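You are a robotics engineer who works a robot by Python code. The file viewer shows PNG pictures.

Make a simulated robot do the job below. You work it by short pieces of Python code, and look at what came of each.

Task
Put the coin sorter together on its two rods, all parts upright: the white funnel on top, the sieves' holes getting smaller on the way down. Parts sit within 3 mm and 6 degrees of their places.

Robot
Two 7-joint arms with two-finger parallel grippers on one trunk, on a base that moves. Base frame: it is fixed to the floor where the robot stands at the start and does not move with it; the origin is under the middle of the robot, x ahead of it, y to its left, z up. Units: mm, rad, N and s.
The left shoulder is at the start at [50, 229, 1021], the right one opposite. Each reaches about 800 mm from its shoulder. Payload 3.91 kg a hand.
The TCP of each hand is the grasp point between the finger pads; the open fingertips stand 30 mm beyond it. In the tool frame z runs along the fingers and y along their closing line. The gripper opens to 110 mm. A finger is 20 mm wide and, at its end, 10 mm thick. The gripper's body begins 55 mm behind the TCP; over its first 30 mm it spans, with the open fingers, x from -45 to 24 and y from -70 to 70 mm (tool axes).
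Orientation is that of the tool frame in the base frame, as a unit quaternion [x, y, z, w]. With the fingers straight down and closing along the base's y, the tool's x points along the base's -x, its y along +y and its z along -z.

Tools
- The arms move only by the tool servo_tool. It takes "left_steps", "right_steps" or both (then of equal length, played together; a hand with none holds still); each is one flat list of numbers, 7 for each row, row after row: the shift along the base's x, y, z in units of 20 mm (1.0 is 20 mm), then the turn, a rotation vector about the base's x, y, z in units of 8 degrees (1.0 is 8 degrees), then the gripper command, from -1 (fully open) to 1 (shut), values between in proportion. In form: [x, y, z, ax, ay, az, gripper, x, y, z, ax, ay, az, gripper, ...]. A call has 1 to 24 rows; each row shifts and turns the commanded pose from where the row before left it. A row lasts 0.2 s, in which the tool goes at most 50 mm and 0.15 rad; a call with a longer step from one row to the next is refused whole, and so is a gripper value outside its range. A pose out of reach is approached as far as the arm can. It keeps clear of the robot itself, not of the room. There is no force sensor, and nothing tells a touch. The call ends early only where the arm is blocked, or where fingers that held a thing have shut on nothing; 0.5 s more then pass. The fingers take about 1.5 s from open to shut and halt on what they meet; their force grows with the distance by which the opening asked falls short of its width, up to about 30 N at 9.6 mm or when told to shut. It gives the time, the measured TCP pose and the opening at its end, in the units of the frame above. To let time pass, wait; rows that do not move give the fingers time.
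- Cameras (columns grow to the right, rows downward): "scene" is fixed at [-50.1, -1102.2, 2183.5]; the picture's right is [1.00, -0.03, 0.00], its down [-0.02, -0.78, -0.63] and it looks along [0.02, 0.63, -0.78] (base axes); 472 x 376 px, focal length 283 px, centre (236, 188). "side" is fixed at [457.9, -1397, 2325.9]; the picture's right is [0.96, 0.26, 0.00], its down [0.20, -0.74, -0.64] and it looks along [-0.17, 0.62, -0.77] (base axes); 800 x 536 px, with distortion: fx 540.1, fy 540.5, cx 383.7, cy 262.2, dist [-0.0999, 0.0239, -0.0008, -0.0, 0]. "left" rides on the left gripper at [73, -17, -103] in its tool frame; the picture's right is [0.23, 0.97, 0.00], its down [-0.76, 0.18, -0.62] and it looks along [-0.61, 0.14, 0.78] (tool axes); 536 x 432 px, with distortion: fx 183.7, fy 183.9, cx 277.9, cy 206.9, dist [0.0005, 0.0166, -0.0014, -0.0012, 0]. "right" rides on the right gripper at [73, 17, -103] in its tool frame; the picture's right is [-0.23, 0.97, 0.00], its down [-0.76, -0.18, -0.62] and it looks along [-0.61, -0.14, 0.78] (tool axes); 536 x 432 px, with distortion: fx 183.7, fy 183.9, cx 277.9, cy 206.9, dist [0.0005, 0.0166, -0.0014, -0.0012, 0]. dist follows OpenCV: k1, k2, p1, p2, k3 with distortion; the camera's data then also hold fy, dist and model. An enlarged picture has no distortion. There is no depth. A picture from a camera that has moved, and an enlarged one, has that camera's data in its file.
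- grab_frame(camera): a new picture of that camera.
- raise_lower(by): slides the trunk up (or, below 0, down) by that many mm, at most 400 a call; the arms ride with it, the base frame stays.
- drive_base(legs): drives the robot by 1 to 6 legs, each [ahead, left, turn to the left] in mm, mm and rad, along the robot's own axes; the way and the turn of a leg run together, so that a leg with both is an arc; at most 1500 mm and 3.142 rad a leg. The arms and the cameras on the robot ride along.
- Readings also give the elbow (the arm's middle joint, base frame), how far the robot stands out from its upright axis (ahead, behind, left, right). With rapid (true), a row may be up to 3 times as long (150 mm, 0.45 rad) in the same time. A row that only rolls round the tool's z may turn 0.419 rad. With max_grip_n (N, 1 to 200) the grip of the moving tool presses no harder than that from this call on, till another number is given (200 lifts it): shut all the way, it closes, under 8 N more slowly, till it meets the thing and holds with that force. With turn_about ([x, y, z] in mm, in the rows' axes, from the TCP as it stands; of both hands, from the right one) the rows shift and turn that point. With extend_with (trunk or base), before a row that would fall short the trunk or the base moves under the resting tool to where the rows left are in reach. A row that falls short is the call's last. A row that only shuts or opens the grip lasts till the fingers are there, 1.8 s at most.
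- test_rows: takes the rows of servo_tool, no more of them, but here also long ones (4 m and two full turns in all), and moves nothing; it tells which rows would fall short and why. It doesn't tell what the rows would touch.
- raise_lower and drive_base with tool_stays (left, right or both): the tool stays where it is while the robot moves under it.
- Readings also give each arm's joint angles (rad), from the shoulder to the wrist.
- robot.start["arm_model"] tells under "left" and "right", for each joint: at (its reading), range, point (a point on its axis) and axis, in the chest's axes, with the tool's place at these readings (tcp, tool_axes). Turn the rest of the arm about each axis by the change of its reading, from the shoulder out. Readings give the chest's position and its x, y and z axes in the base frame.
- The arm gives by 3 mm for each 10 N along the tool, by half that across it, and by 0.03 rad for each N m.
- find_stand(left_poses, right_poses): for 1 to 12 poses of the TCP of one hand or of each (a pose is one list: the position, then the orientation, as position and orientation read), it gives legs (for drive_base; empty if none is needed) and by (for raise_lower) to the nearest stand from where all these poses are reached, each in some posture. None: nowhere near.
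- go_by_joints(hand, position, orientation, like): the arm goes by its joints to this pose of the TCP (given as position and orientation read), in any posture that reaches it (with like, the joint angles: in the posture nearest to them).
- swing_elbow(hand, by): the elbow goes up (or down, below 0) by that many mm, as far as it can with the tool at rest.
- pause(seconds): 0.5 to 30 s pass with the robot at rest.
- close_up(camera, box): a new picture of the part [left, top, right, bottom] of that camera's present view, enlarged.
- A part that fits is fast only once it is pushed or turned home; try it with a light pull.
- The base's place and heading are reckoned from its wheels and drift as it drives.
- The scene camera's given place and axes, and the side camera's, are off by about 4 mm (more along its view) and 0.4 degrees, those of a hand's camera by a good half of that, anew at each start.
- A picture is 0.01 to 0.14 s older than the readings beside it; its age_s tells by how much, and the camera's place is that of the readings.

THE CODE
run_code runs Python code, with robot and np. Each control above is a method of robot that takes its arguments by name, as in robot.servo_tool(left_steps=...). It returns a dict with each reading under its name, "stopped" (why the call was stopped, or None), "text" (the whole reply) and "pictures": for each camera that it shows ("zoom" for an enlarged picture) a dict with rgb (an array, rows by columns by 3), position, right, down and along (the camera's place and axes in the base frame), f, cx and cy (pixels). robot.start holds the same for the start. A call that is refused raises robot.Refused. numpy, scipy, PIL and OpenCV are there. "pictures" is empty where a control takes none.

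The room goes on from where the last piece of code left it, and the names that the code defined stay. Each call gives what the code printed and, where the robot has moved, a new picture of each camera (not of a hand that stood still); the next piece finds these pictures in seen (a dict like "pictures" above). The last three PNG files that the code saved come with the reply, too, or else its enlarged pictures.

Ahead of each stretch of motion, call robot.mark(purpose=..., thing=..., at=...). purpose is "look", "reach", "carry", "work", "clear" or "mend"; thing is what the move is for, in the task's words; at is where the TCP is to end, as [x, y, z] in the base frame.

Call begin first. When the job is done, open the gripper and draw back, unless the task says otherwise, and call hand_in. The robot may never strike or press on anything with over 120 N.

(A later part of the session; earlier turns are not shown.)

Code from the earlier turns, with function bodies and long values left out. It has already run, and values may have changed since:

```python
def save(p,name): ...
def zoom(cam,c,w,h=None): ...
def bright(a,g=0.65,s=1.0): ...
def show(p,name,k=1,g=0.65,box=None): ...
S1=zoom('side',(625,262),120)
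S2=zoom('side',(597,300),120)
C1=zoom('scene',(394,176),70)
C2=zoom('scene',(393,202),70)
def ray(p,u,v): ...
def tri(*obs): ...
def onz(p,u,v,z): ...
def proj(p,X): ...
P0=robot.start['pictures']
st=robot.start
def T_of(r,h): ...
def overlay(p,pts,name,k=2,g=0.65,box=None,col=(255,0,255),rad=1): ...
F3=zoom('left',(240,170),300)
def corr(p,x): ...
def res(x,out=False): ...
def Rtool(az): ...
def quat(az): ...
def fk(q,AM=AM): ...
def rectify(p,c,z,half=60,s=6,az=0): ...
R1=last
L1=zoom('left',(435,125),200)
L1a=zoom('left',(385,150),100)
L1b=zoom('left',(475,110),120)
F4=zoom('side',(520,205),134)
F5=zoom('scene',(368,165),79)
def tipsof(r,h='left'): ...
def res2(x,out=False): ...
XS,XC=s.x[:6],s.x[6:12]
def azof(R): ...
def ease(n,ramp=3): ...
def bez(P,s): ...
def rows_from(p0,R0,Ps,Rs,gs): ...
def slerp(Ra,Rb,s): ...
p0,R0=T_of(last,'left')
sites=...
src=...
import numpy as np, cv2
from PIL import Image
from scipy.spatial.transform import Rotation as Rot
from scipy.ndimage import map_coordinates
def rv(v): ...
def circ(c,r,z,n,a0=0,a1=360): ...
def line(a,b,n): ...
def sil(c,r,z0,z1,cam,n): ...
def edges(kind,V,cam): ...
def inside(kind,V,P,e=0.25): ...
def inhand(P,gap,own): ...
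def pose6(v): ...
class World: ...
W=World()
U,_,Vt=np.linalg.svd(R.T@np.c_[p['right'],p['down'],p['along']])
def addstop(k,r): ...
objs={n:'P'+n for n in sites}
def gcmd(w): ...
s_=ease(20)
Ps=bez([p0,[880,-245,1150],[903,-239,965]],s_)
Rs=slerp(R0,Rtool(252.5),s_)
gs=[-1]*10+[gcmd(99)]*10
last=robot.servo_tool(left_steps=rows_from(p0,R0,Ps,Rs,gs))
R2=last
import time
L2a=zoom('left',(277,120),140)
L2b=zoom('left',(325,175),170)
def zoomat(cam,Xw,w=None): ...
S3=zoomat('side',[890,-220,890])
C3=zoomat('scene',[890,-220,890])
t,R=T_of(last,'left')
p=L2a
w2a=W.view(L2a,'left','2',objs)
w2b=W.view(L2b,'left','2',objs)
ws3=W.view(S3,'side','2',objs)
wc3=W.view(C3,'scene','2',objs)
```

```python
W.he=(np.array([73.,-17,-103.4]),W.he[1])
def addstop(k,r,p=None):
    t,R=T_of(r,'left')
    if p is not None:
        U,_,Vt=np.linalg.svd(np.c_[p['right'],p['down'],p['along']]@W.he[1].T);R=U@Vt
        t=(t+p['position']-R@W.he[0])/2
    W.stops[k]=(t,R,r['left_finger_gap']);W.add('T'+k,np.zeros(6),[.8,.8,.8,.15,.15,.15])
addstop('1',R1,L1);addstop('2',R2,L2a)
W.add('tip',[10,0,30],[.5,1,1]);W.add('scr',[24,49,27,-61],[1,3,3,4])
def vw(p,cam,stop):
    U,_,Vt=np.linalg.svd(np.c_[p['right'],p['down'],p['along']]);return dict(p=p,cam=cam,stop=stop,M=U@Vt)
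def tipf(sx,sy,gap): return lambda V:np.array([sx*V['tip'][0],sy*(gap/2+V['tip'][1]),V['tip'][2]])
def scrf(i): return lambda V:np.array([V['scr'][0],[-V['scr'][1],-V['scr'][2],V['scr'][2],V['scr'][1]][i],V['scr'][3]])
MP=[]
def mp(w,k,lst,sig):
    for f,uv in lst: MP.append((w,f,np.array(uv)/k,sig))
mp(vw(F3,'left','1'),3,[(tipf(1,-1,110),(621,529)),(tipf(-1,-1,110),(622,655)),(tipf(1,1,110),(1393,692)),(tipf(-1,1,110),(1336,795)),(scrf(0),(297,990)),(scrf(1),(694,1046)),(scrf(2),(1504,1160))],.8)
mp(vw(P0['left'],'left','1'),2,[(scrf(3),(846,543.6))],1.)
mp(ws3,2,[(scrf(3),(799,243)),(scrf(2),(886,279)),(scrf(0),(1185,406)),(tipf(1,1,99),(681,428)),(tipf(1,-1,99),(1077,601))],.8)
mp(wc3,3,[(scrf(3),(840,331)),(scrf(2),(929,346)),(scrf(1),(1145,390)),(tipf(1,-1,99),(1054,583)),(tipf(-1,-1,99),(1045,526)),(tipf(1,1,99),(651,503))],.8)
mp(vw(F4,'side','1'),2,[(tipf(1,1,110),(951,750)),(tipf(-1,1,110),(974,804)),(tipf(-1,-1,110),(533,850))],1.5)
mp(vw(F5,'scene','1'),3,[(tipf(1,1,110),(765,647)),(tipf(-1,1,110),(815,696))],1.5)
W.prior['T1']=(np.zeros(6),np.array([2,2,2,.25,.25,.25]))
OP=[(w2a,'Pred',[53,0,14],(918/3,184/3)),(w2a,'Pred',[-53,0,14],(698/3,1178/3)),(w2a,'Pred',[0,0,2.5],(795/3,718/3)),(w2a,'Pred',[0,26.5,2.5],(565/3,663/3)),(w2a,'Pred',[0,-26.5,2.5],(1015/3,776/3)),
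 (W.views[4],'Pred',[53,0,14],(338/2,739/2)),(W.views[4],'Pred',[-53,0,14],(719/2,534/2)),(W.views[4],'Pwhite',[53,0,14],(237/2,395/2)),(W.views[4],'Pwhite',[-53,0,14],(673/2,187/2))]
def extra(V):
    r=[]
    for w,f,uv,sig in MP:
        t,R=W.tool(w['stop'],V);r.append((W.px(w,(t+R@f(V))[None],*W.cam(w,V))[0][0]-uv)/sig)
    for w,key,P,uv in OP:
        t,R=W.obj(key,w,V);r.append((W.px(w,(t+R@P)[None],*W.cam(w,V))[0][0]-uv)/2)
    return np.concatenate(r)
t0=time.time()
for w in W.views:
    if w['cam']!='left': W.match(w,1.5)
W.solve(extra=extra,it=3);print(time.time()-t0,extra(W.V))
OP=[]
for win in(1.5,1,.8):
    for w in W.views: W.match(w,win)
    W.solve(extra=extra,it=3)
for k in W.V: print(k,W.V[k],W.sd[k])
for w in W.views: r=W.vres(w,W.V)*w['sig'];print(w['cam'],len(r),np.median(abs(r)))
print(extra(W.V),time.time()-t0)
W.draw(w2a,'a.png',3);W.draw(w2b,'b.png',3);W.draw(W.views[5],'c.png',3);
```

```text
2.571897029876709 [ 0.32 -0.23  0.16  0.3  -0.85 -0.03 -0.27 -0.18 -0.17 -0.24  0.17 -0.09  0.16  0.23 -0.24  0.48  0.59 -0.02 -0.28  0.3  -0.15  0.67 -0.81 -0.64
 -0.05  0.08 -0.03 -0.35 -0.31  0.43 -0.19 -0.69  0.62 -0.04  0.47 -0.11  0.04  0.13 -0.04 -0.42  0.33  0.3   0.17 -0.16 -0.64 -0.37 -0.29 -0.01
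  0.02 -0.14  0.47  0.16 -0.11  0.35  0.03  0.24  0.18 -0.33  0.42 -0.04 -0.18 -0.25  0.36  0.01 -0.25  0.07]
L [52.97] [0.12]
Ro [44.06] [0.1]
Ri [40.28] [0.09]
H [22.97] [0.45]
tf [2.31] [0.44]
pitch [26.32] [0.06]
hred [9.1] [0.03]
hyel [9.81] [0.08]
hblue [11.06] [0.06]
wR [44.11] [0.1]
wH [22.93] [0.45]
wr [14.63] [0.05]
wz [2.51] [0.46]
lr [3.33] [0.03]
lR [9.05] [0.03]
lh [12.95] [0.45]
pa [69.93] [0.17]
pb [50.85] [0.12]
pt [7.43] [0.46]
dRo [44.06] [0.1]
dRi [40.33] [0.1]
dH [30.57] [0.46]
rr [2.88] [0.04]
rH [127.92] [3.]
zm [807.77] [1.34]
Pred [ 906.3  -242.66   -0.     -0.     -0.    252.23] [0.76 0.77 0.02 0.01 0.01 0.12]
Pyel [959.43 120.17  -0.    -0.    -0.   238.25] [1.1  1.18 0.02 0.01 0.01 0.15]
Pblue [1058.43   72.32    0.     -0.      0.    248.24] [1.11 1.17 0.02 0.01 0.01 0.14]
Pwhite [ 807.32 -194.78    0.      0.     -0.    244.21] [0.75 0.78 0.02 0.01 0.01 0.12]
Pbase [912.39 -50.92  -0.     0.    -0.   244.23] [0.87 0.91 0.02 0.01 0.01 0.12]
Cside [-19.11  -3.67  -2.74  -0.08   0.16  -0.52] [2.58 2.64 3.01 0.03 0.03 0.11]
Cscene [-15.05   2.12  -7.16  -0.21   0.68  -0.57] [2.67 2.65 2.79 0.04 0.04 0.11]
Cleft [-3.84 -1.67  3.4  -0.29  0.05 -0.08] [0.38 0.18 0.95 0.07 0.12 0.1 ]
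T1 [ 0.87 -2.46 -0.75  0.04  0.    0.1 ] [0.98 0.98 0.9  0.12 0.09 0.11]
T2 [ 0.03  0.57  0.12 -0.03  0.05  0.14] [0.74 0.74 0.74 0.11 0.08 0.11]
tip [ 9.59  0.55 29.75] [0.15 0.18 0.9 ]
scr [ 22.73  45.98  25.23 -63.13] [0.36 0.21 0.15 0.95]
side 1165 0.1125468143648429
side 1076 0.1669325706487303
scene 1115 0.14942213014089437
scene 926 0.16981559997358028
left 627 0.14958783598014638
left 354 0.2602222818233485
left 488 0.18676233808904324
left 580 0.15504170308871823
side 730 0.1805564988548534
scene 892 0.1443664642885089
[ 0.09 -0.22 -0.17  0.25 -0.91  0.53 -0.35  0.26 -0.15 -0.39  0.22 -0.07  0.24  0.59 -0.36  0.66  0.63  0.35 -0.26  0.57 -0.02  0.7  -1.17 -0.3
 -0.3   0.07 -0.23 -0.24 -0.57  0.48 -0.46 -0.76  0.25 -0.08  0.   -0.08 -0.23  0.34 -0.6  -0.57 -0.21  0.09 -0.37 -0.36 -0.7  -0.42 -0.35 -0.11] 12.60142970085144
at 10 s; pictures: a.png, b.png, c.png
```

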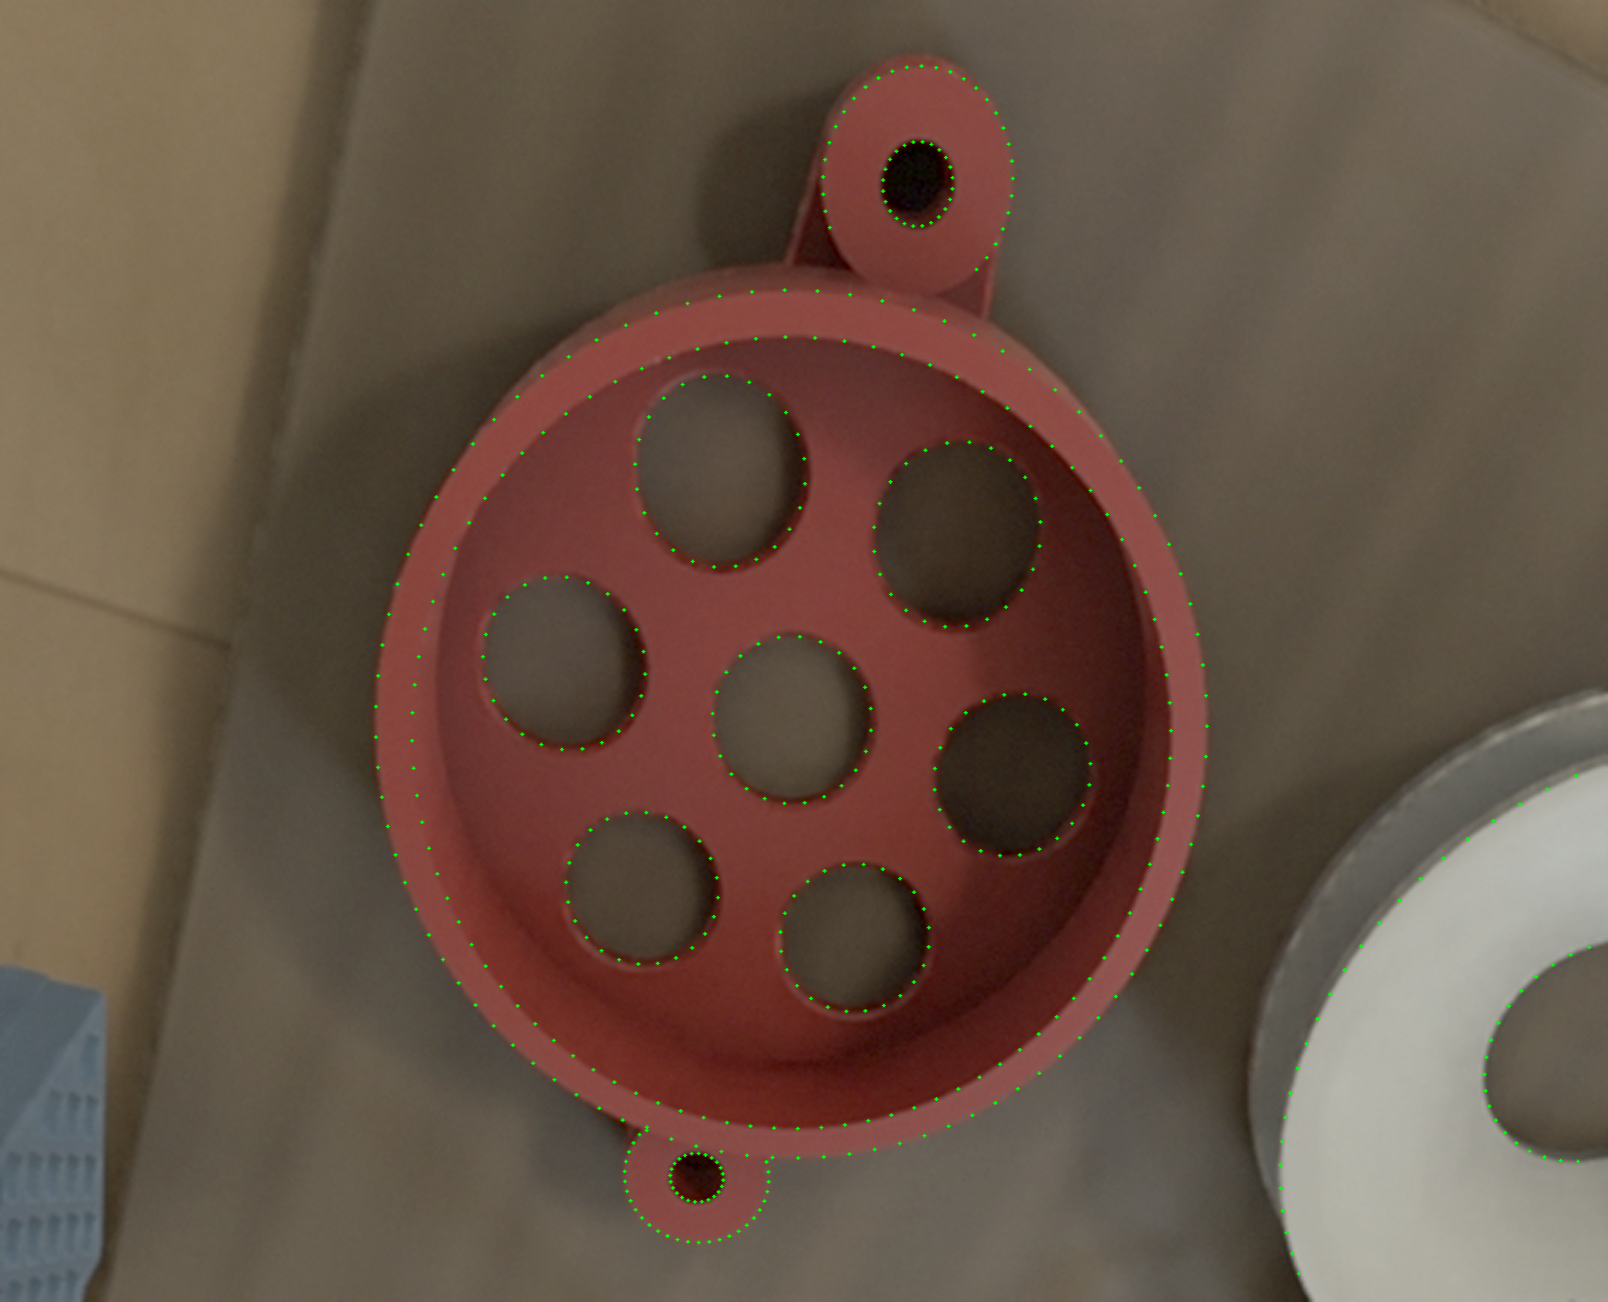

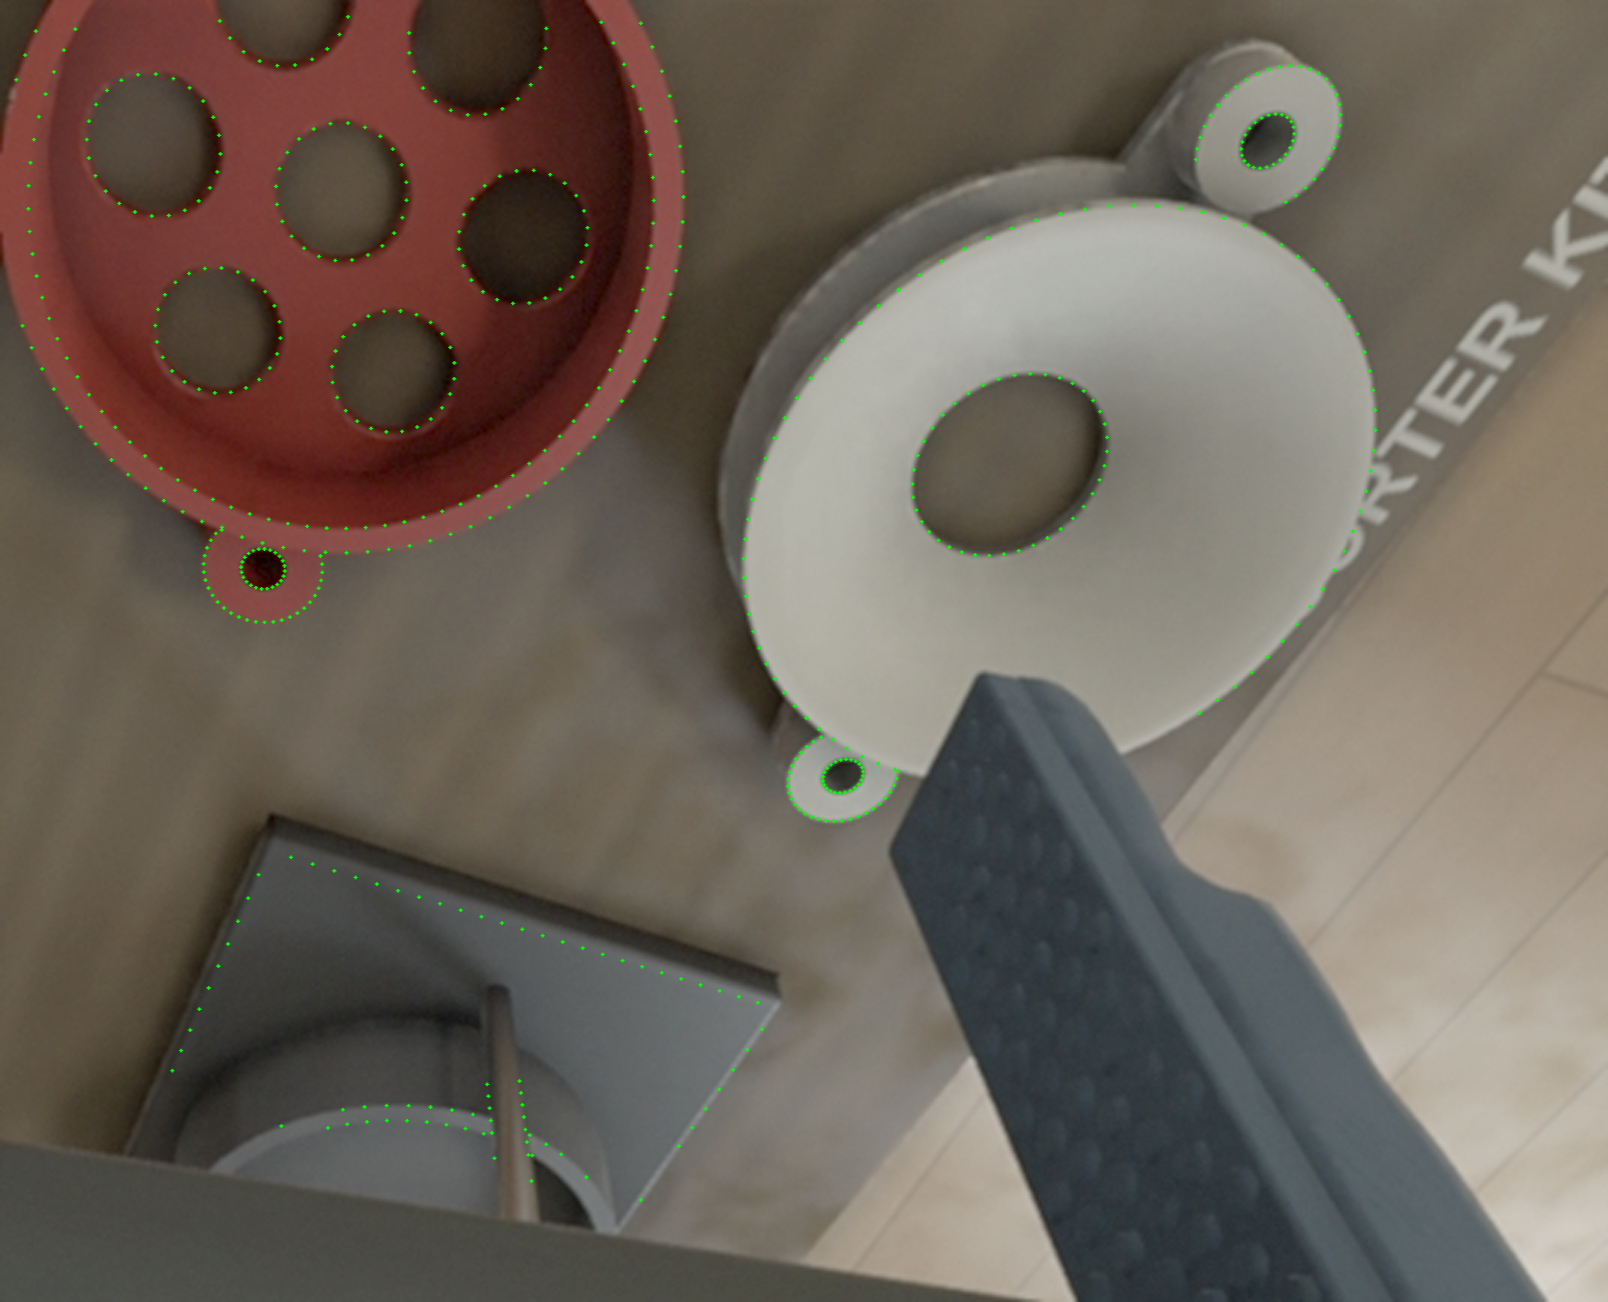

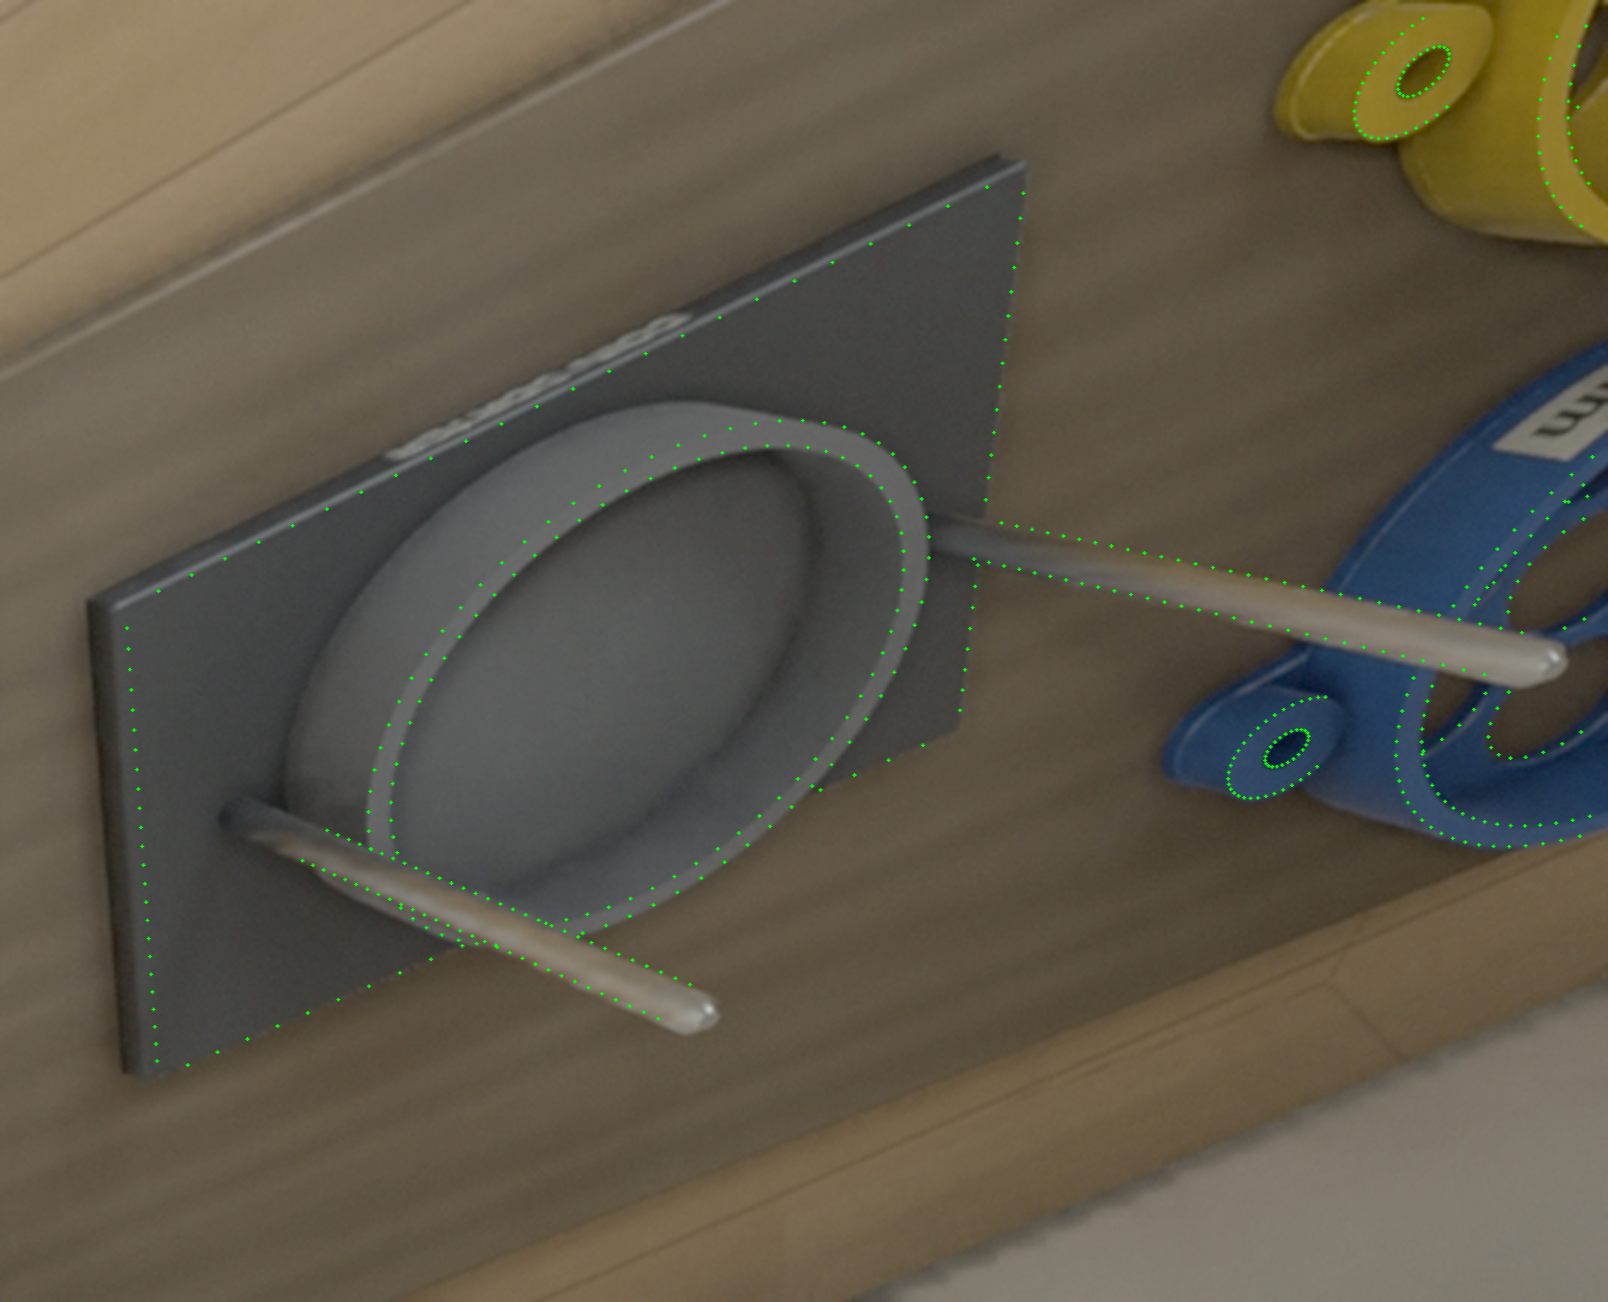

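```python
W.V['pa'][:]=71.8;W.V['pt'][:]=6;W.V['pb'][:]=51.8
for win in(1.2,.8):
    for w in W.views: W.match(w,win)
    W.solve(extra=extra,it=3)
for k in('pa','pb','pt','zm','Pred','Pbase','Cleft'): print(k,W.V[k])
w=vw(F3,'left','1');q=W.pic(w);t,R=W.tool('1')
for uv in[(621,529),(545,523),(470,600),(410,603),(300,710),(185,822),(1505,803),(1555,822)]:
    o,d=ray(q,uv[0]/3,uv[1]/3);o=(o-t)@R;d=d@R;print(uv,o+d*(10-o[0])/d[0])
t,R=W.tool('2');print(t,azof(R),R[:,2],(W.obj('Pwhite')[0]-W.obj('Pred')[0])@Rtool(252.2))
print('rod tips',tri((W.pic(W.views[5]),711/3,1018/3),(W.pic(W.views[0]),300.5,283)),tri((W.pic(W.views[5]),1558/3,662/3),(W.pic(W.views[0]),386,169)))
W.draw(w2b,'b.png',3,box=[20,250,300,420]);
```

```text
pa [71.58]
pb [52.21]
pt [5.89]
zm [807.81]
Pred [ 906.32 -242.77   -0.     -0.     -0.    252.25]
Pbase [912.28 -51.34  -0.     0.     0.   244.2 ]
Cleft [-3.8  -1.69  3.35 -0.29  0.05 -0.1 ]
(621, 529) [ 10.  -55.3  28.7]
(545, 523) [ 10.   -63.89  25.7 ]
(470, 600) [ 10.   -64.09   2.8 ]
(410, 603) [ 10.   -68.97  -0.32]
(300, 710) [ 10.   -68.79 -22.31]
(185, 822) [ 10.   -68.65 -38.83]
(1505, 803) [10.   62.64  3.8 ]
(1555, 822) [10.   68.75  1.54]
[ 903.53 -239.49  964.57] 252.56628537993947 [-0.  0. -1.] [-15.29 108.85  -0.  ]
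rod tips (array([888.71, -98.97, 934.61]), [0.3, 0.3]) (array([934.81,  -3.11, 934.05]), [0.3, 0.3])
at 10 s; pictures: b.png
```

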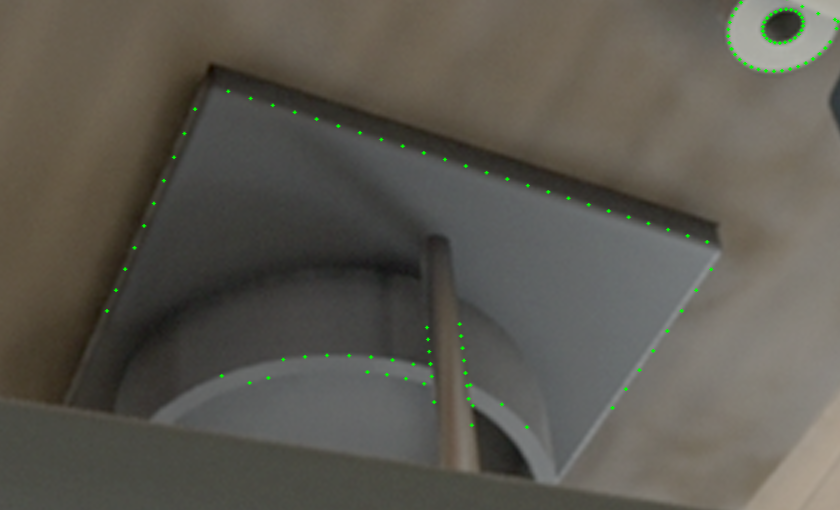

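```python
W.V['rH'][:]=126.5;W.prior['rH']=(np.array([126.5]),np.array([1.]))
nstop=2;cur='2'
def move(ctrl,R1_,n,g,ramp=3,**kw):
    global last
    t,R=W.tool(cur);s_=ease(n,ramp);Ps=bez([t]+list(ctrl),s_)
    last=robot.servo_tool(left_steps=rows_from(t,R,Ps,slerp(R,R1_,s_),g),**kw)
    print('stopped',last['stopped'],last['left_position'],last['left_orientation'],last['left_finger_gap'],last['left_joint angles'],last['chest position'],'aim',Ps[-1])
def snap(boxes,at,use=None):
    global nstop,cur
    nstop+=1;cur=str(nstop);ps=[zoom('left',c,w) for c,w in boxes];addstop(cur,last,ps[0])
    vs=[W.view(p,'left',cur,objs,use) for p in ps]
    return vs+[W.view(zoomat(c,at),c,cur,objs,use) for c in('side','scene')]
def fit(vs,keys,wins=(3,2,1.2,.8,.6)):
    for win in wins:
        for w in vs: W.match(w,win)
        W.solve(keys,vs,it=3)
    for k in keys: print(k,W.V[k],W.sd[k])
    print([(w['cam'],len(r),round(float(np.median(abs(r))),2)) for w in vs for r in [W.vres(w,W.V)*w['sig']] if len(r)])
def rel(a,b):
    (ta,Ra),(tb_,Rb)=a,b;e=Rot.from_matrix(Rb.T@Ra).as_rotvec();return np.r_[(ta-tb_)@Rb,np.degrees(e)]
FL=np.diag([1,-1,-1.])
def toolup(): t,R=W.tool(cur);return t,R@FL
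g=W.obj('Pred')[0]+[0,0,34]
robot.mark(purpose='reach',thing='red sieve',at=[float(v) for v in g])
move([g+[0,0,80],g],Rtool(W.V['Pred'][5]),9,gcmd(99))
vs=snap([((275,125),300)],g)
fit(vs[:1],['T'+cur]);print(rel(toolup(),W.obj('Pred')))
W.draw(vs[0],'a.png',2);W.draw(vs[1],'b.png',2);
```

```text
stopped None [906.0, -243.7, 842.3] [-0.589, 0.808, -0.001, 0.003] 99.0 [1.574, 0.78, -2.093, 0.817, -1.201, 1.203, -0.731] [263.2, 104.9, 1141.3] aim [ 906.32 -242.77  841.8 ]
T3 [-0.04 -0.76  0.34 -0.03 -0.03  0.12] [0.15 0.22 0.29 0.14 0.11 0.1 ]
[('left', 110, 0.52)]
[ 1.05 -0.26 34.59  0.23  0.19  0.06]
at 12 s; pictures: scene, left, side, a.png, b.png
```

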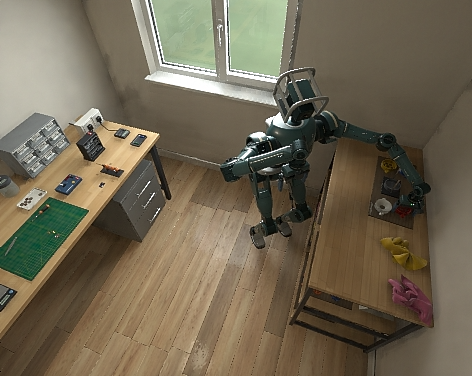

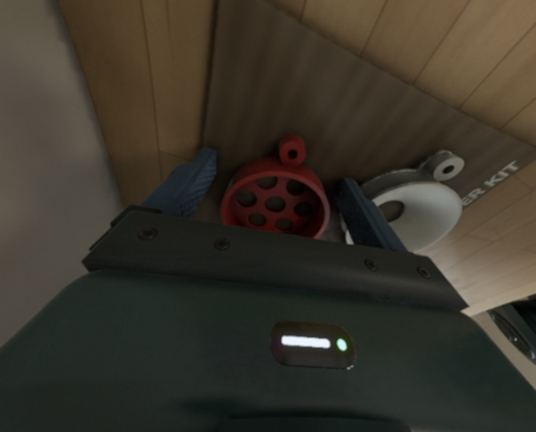

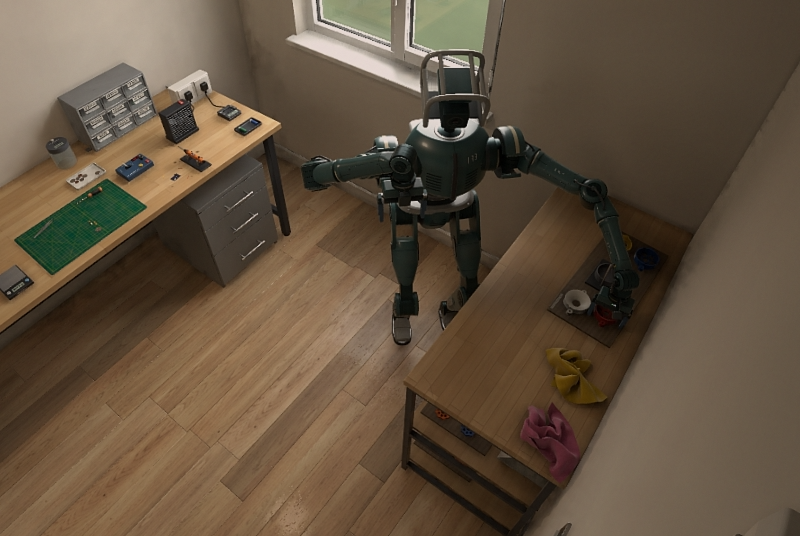

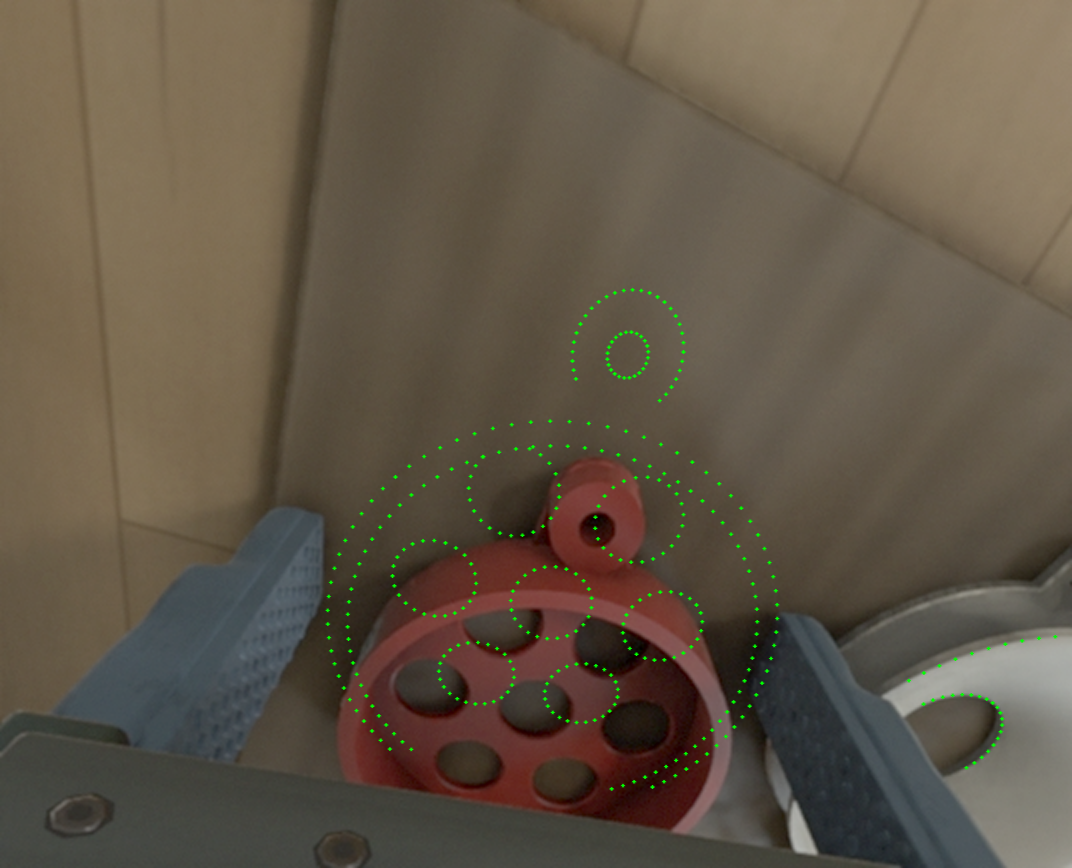

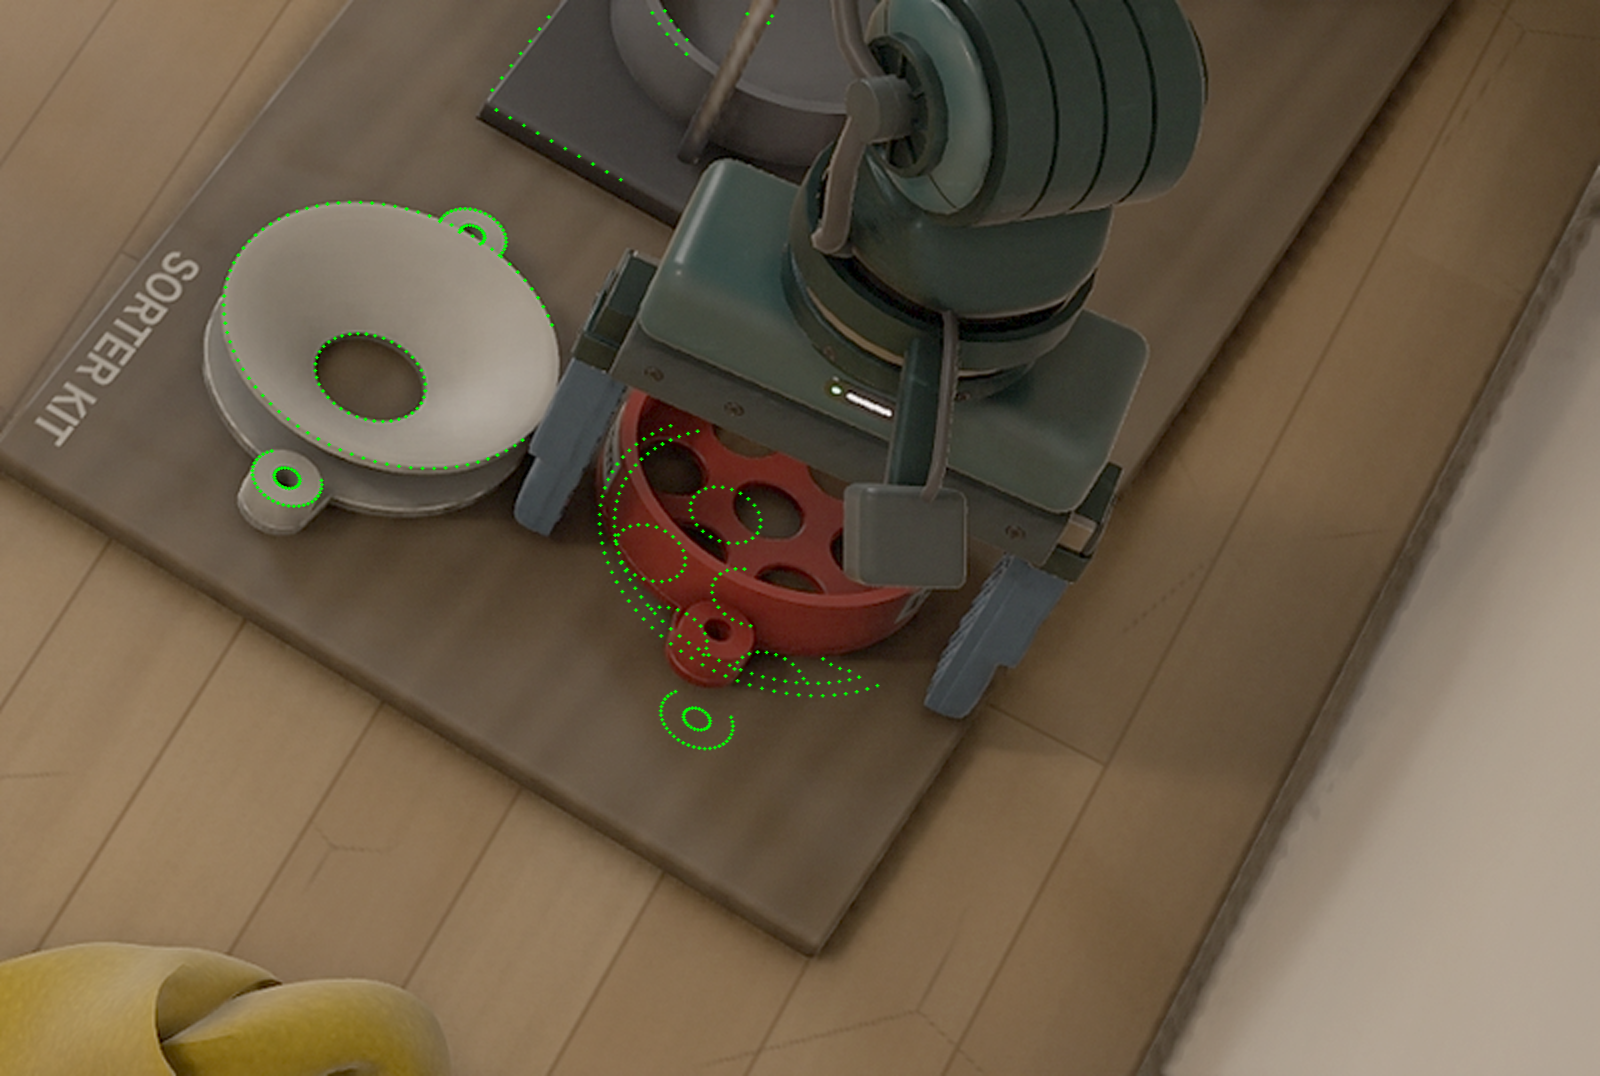

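```python
print(last['text'])
q=W.pic(vs[0]);a=onz(q,597/2,529/2,820.8);b=onz(q,535/2,707/2,810.1);print(a,b,np.linalg.norm((a-b)[:2]))
q=W.pic(vs[1]);a2=onz(q,717/2,629/2,820.8);b2=onz(q,769/2,509/2,810.1);print(a2,b2)
W.add('Pred2',[b[0],b[1],0,0,0,np.degrees(np.arctan2(*(a-b)[1::-1]))%360],[10,10,3,3,3,5])
objs['red']='Pred2'
for w in vs:w['objs']['red']='Pred2'
vs.append(W.view(zoom('left',(345,180),260),'left',cur,objs))
fit(vs,['T'+cur,'Pred2']);print(rel(toolup(),W.obj('Pred2')),rel(W.obj('Pwhite'),toolup()),rel(W.obj('Pred2'),W.obj('Pred')))
W.draw(vs[3],'a.png',3);W.draw(vs[2],'b.png',3);
```

```text
clock: 12.0
left_position: [906.0, -243.7, 842.3]
left_orientation: [-0.589, 0.808, -0.001, 0.003]
left_finger_gap: 99.0
left_joint angles: [1.574, 0.78, -2.093, 0.817, -1.201, 1.203, -0.731]
left_elbow: [771.3, 7.0, 1133.3]
right_position: [202.3, -307.2, 1219.6]
right_orientation: [0.558, 0.83, 0.0, 0.0]
right_finger_gap: 110.0
right_joint angles: [2.18, 0.834, -1.436, 1.806, -0.99, 2.012, -2.007]
right_elbow: [-63.4, -278.5, 1271.1]
left joints allow a turn about the tool's z of: [2.269, -3.84]
trunk travel left (down, up): [-362.0, 141.0]
robot x, y, heading: [261.8, 105.6, -1.189]
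stands out: [657.0, 295.0, 523.0, 510.0]
chest position: [263.2, 104.9, 1141.3]
chest axes: [[0.3761, -0.9266, 0.0], [0.9266, 0.3761, 0.0], [0.0, 0.0, 1.0]]
[ 896.09 -264.03  820.8 ] [ 912.57 -213.91  810.1 ] 52.76302288721686
[ 895.26 -263.14  820.8 ] [ 912.01 -212.05  810.1 ]
T3 [-0.62 -0.25 -0.21 -0.02 -0.06  0.14] [0.12 0.12 0.16 0.09 0.09 0.06]
Pred2 [ 911.79 -213.12    0.12   -0.11    0.16  252.08] [0.09 0.14 0.17 0.13 0.12 0.08]
[('left', 300, 0.18), ('side', 373, 0.21), ('scene', 539, 0.17), ('left', 380, 0.16)]
[30.54  2.89 34.01  0.37  0.05  0.25] [ -16.14 -108.    -33.6    -0.24   -0.23   -8.1 ] [-29.91  -3.83   0.12  -0.11   0.16  -0.17]
at 12 s; pictures: a.png, b.png
```

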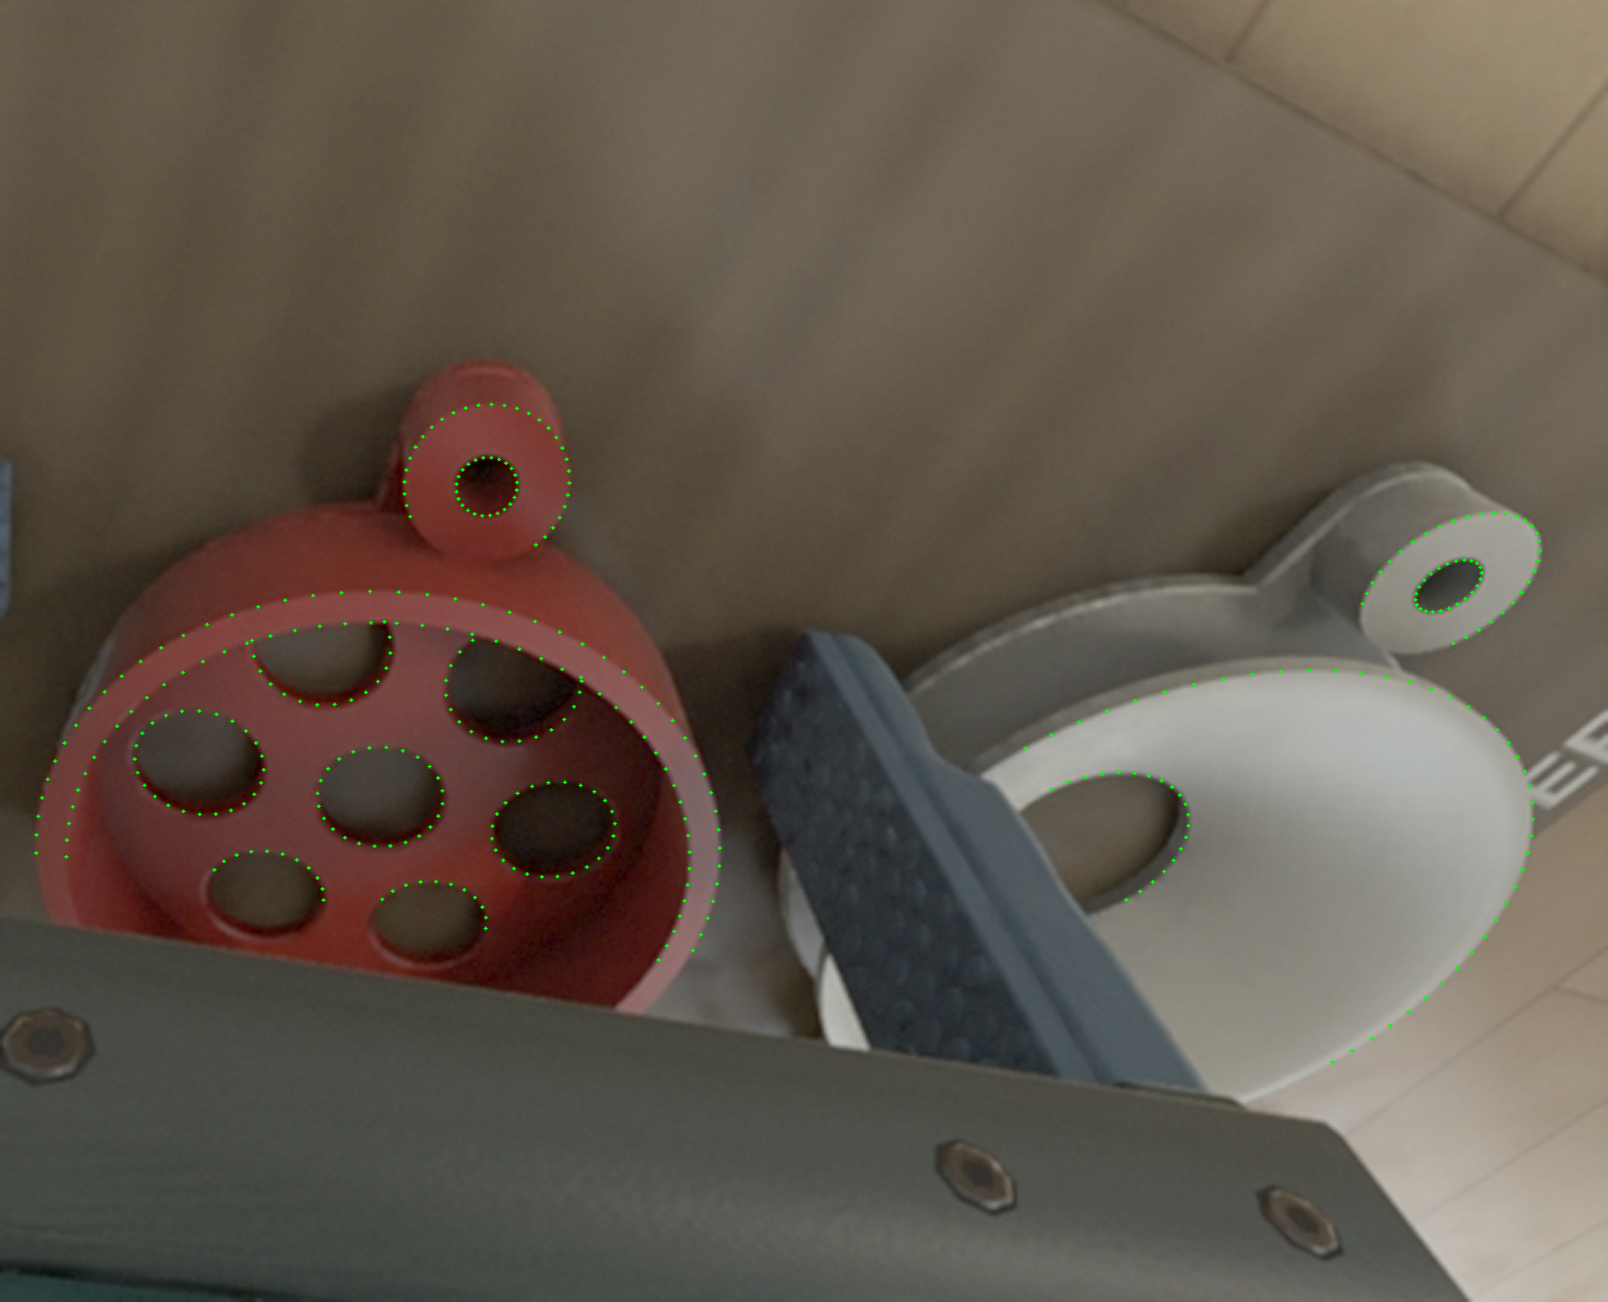

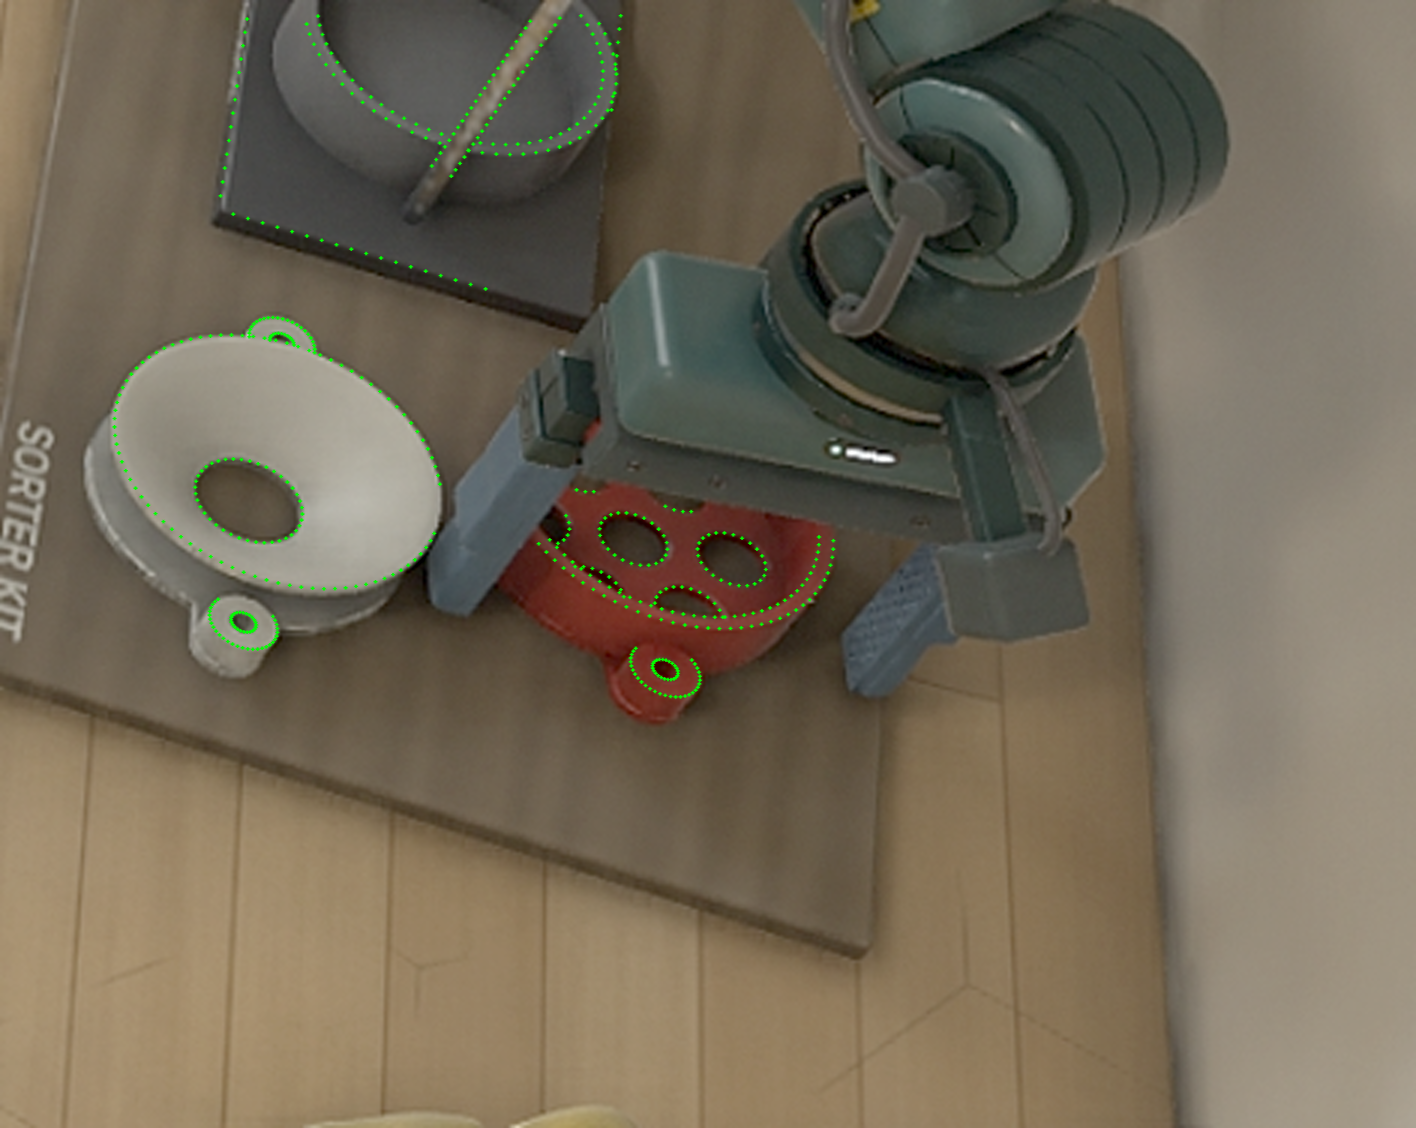

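```python
tr_,Rr_=W.obj('Pred2');g=np.r_[tr_[:2],W.V['zm'][0]+34]
robot.mark(purpose='mend',thing='red sieve',at=[float(v) for v in g])
move([g+Rtool(252.1)[:,0]*22,g],Rtool(252.1),6,gcmd(95.5),ramp=2)
vs=snap([((285,150),220),((380,170),260)],g)
fit(vs,['T'+cur,'Pred2']);print(rel(toolup(),W.obj('Pred2')))
W.draw(vs[0],'a.png',2);
```

```text
stopped None [912.8, -212.7, 843.1] [-0.585, 0.811, 0.002, -0.001] 95.0 [1.63, 0.878, -2.154, 0.937, -1.197, 1.173, -0.735] [263.2, 104.8, 1141.0] aim [ 911.79 -213.12  841.81]
T4 [-0.25 -0.53 -0.1  -0.03 -0.05  0.16] [0.08 0.1  0.12 0.07 0.07 0.05]
Pred2 [ 911.77 -213.08    0.01   -0.09   -0.06  252.17] [0.06 0.11 0.12 0.1  0.09 0.06]
[('left', 364, 0.23), ('left', 440, 0.21), ('side', 504, 0.23), ('scene', 659, 0.17)]
[-0.35  0.55 34.41 -0.09  0.04 -0.27]
at 14 s; pictures: scene, left, side, a.png
```

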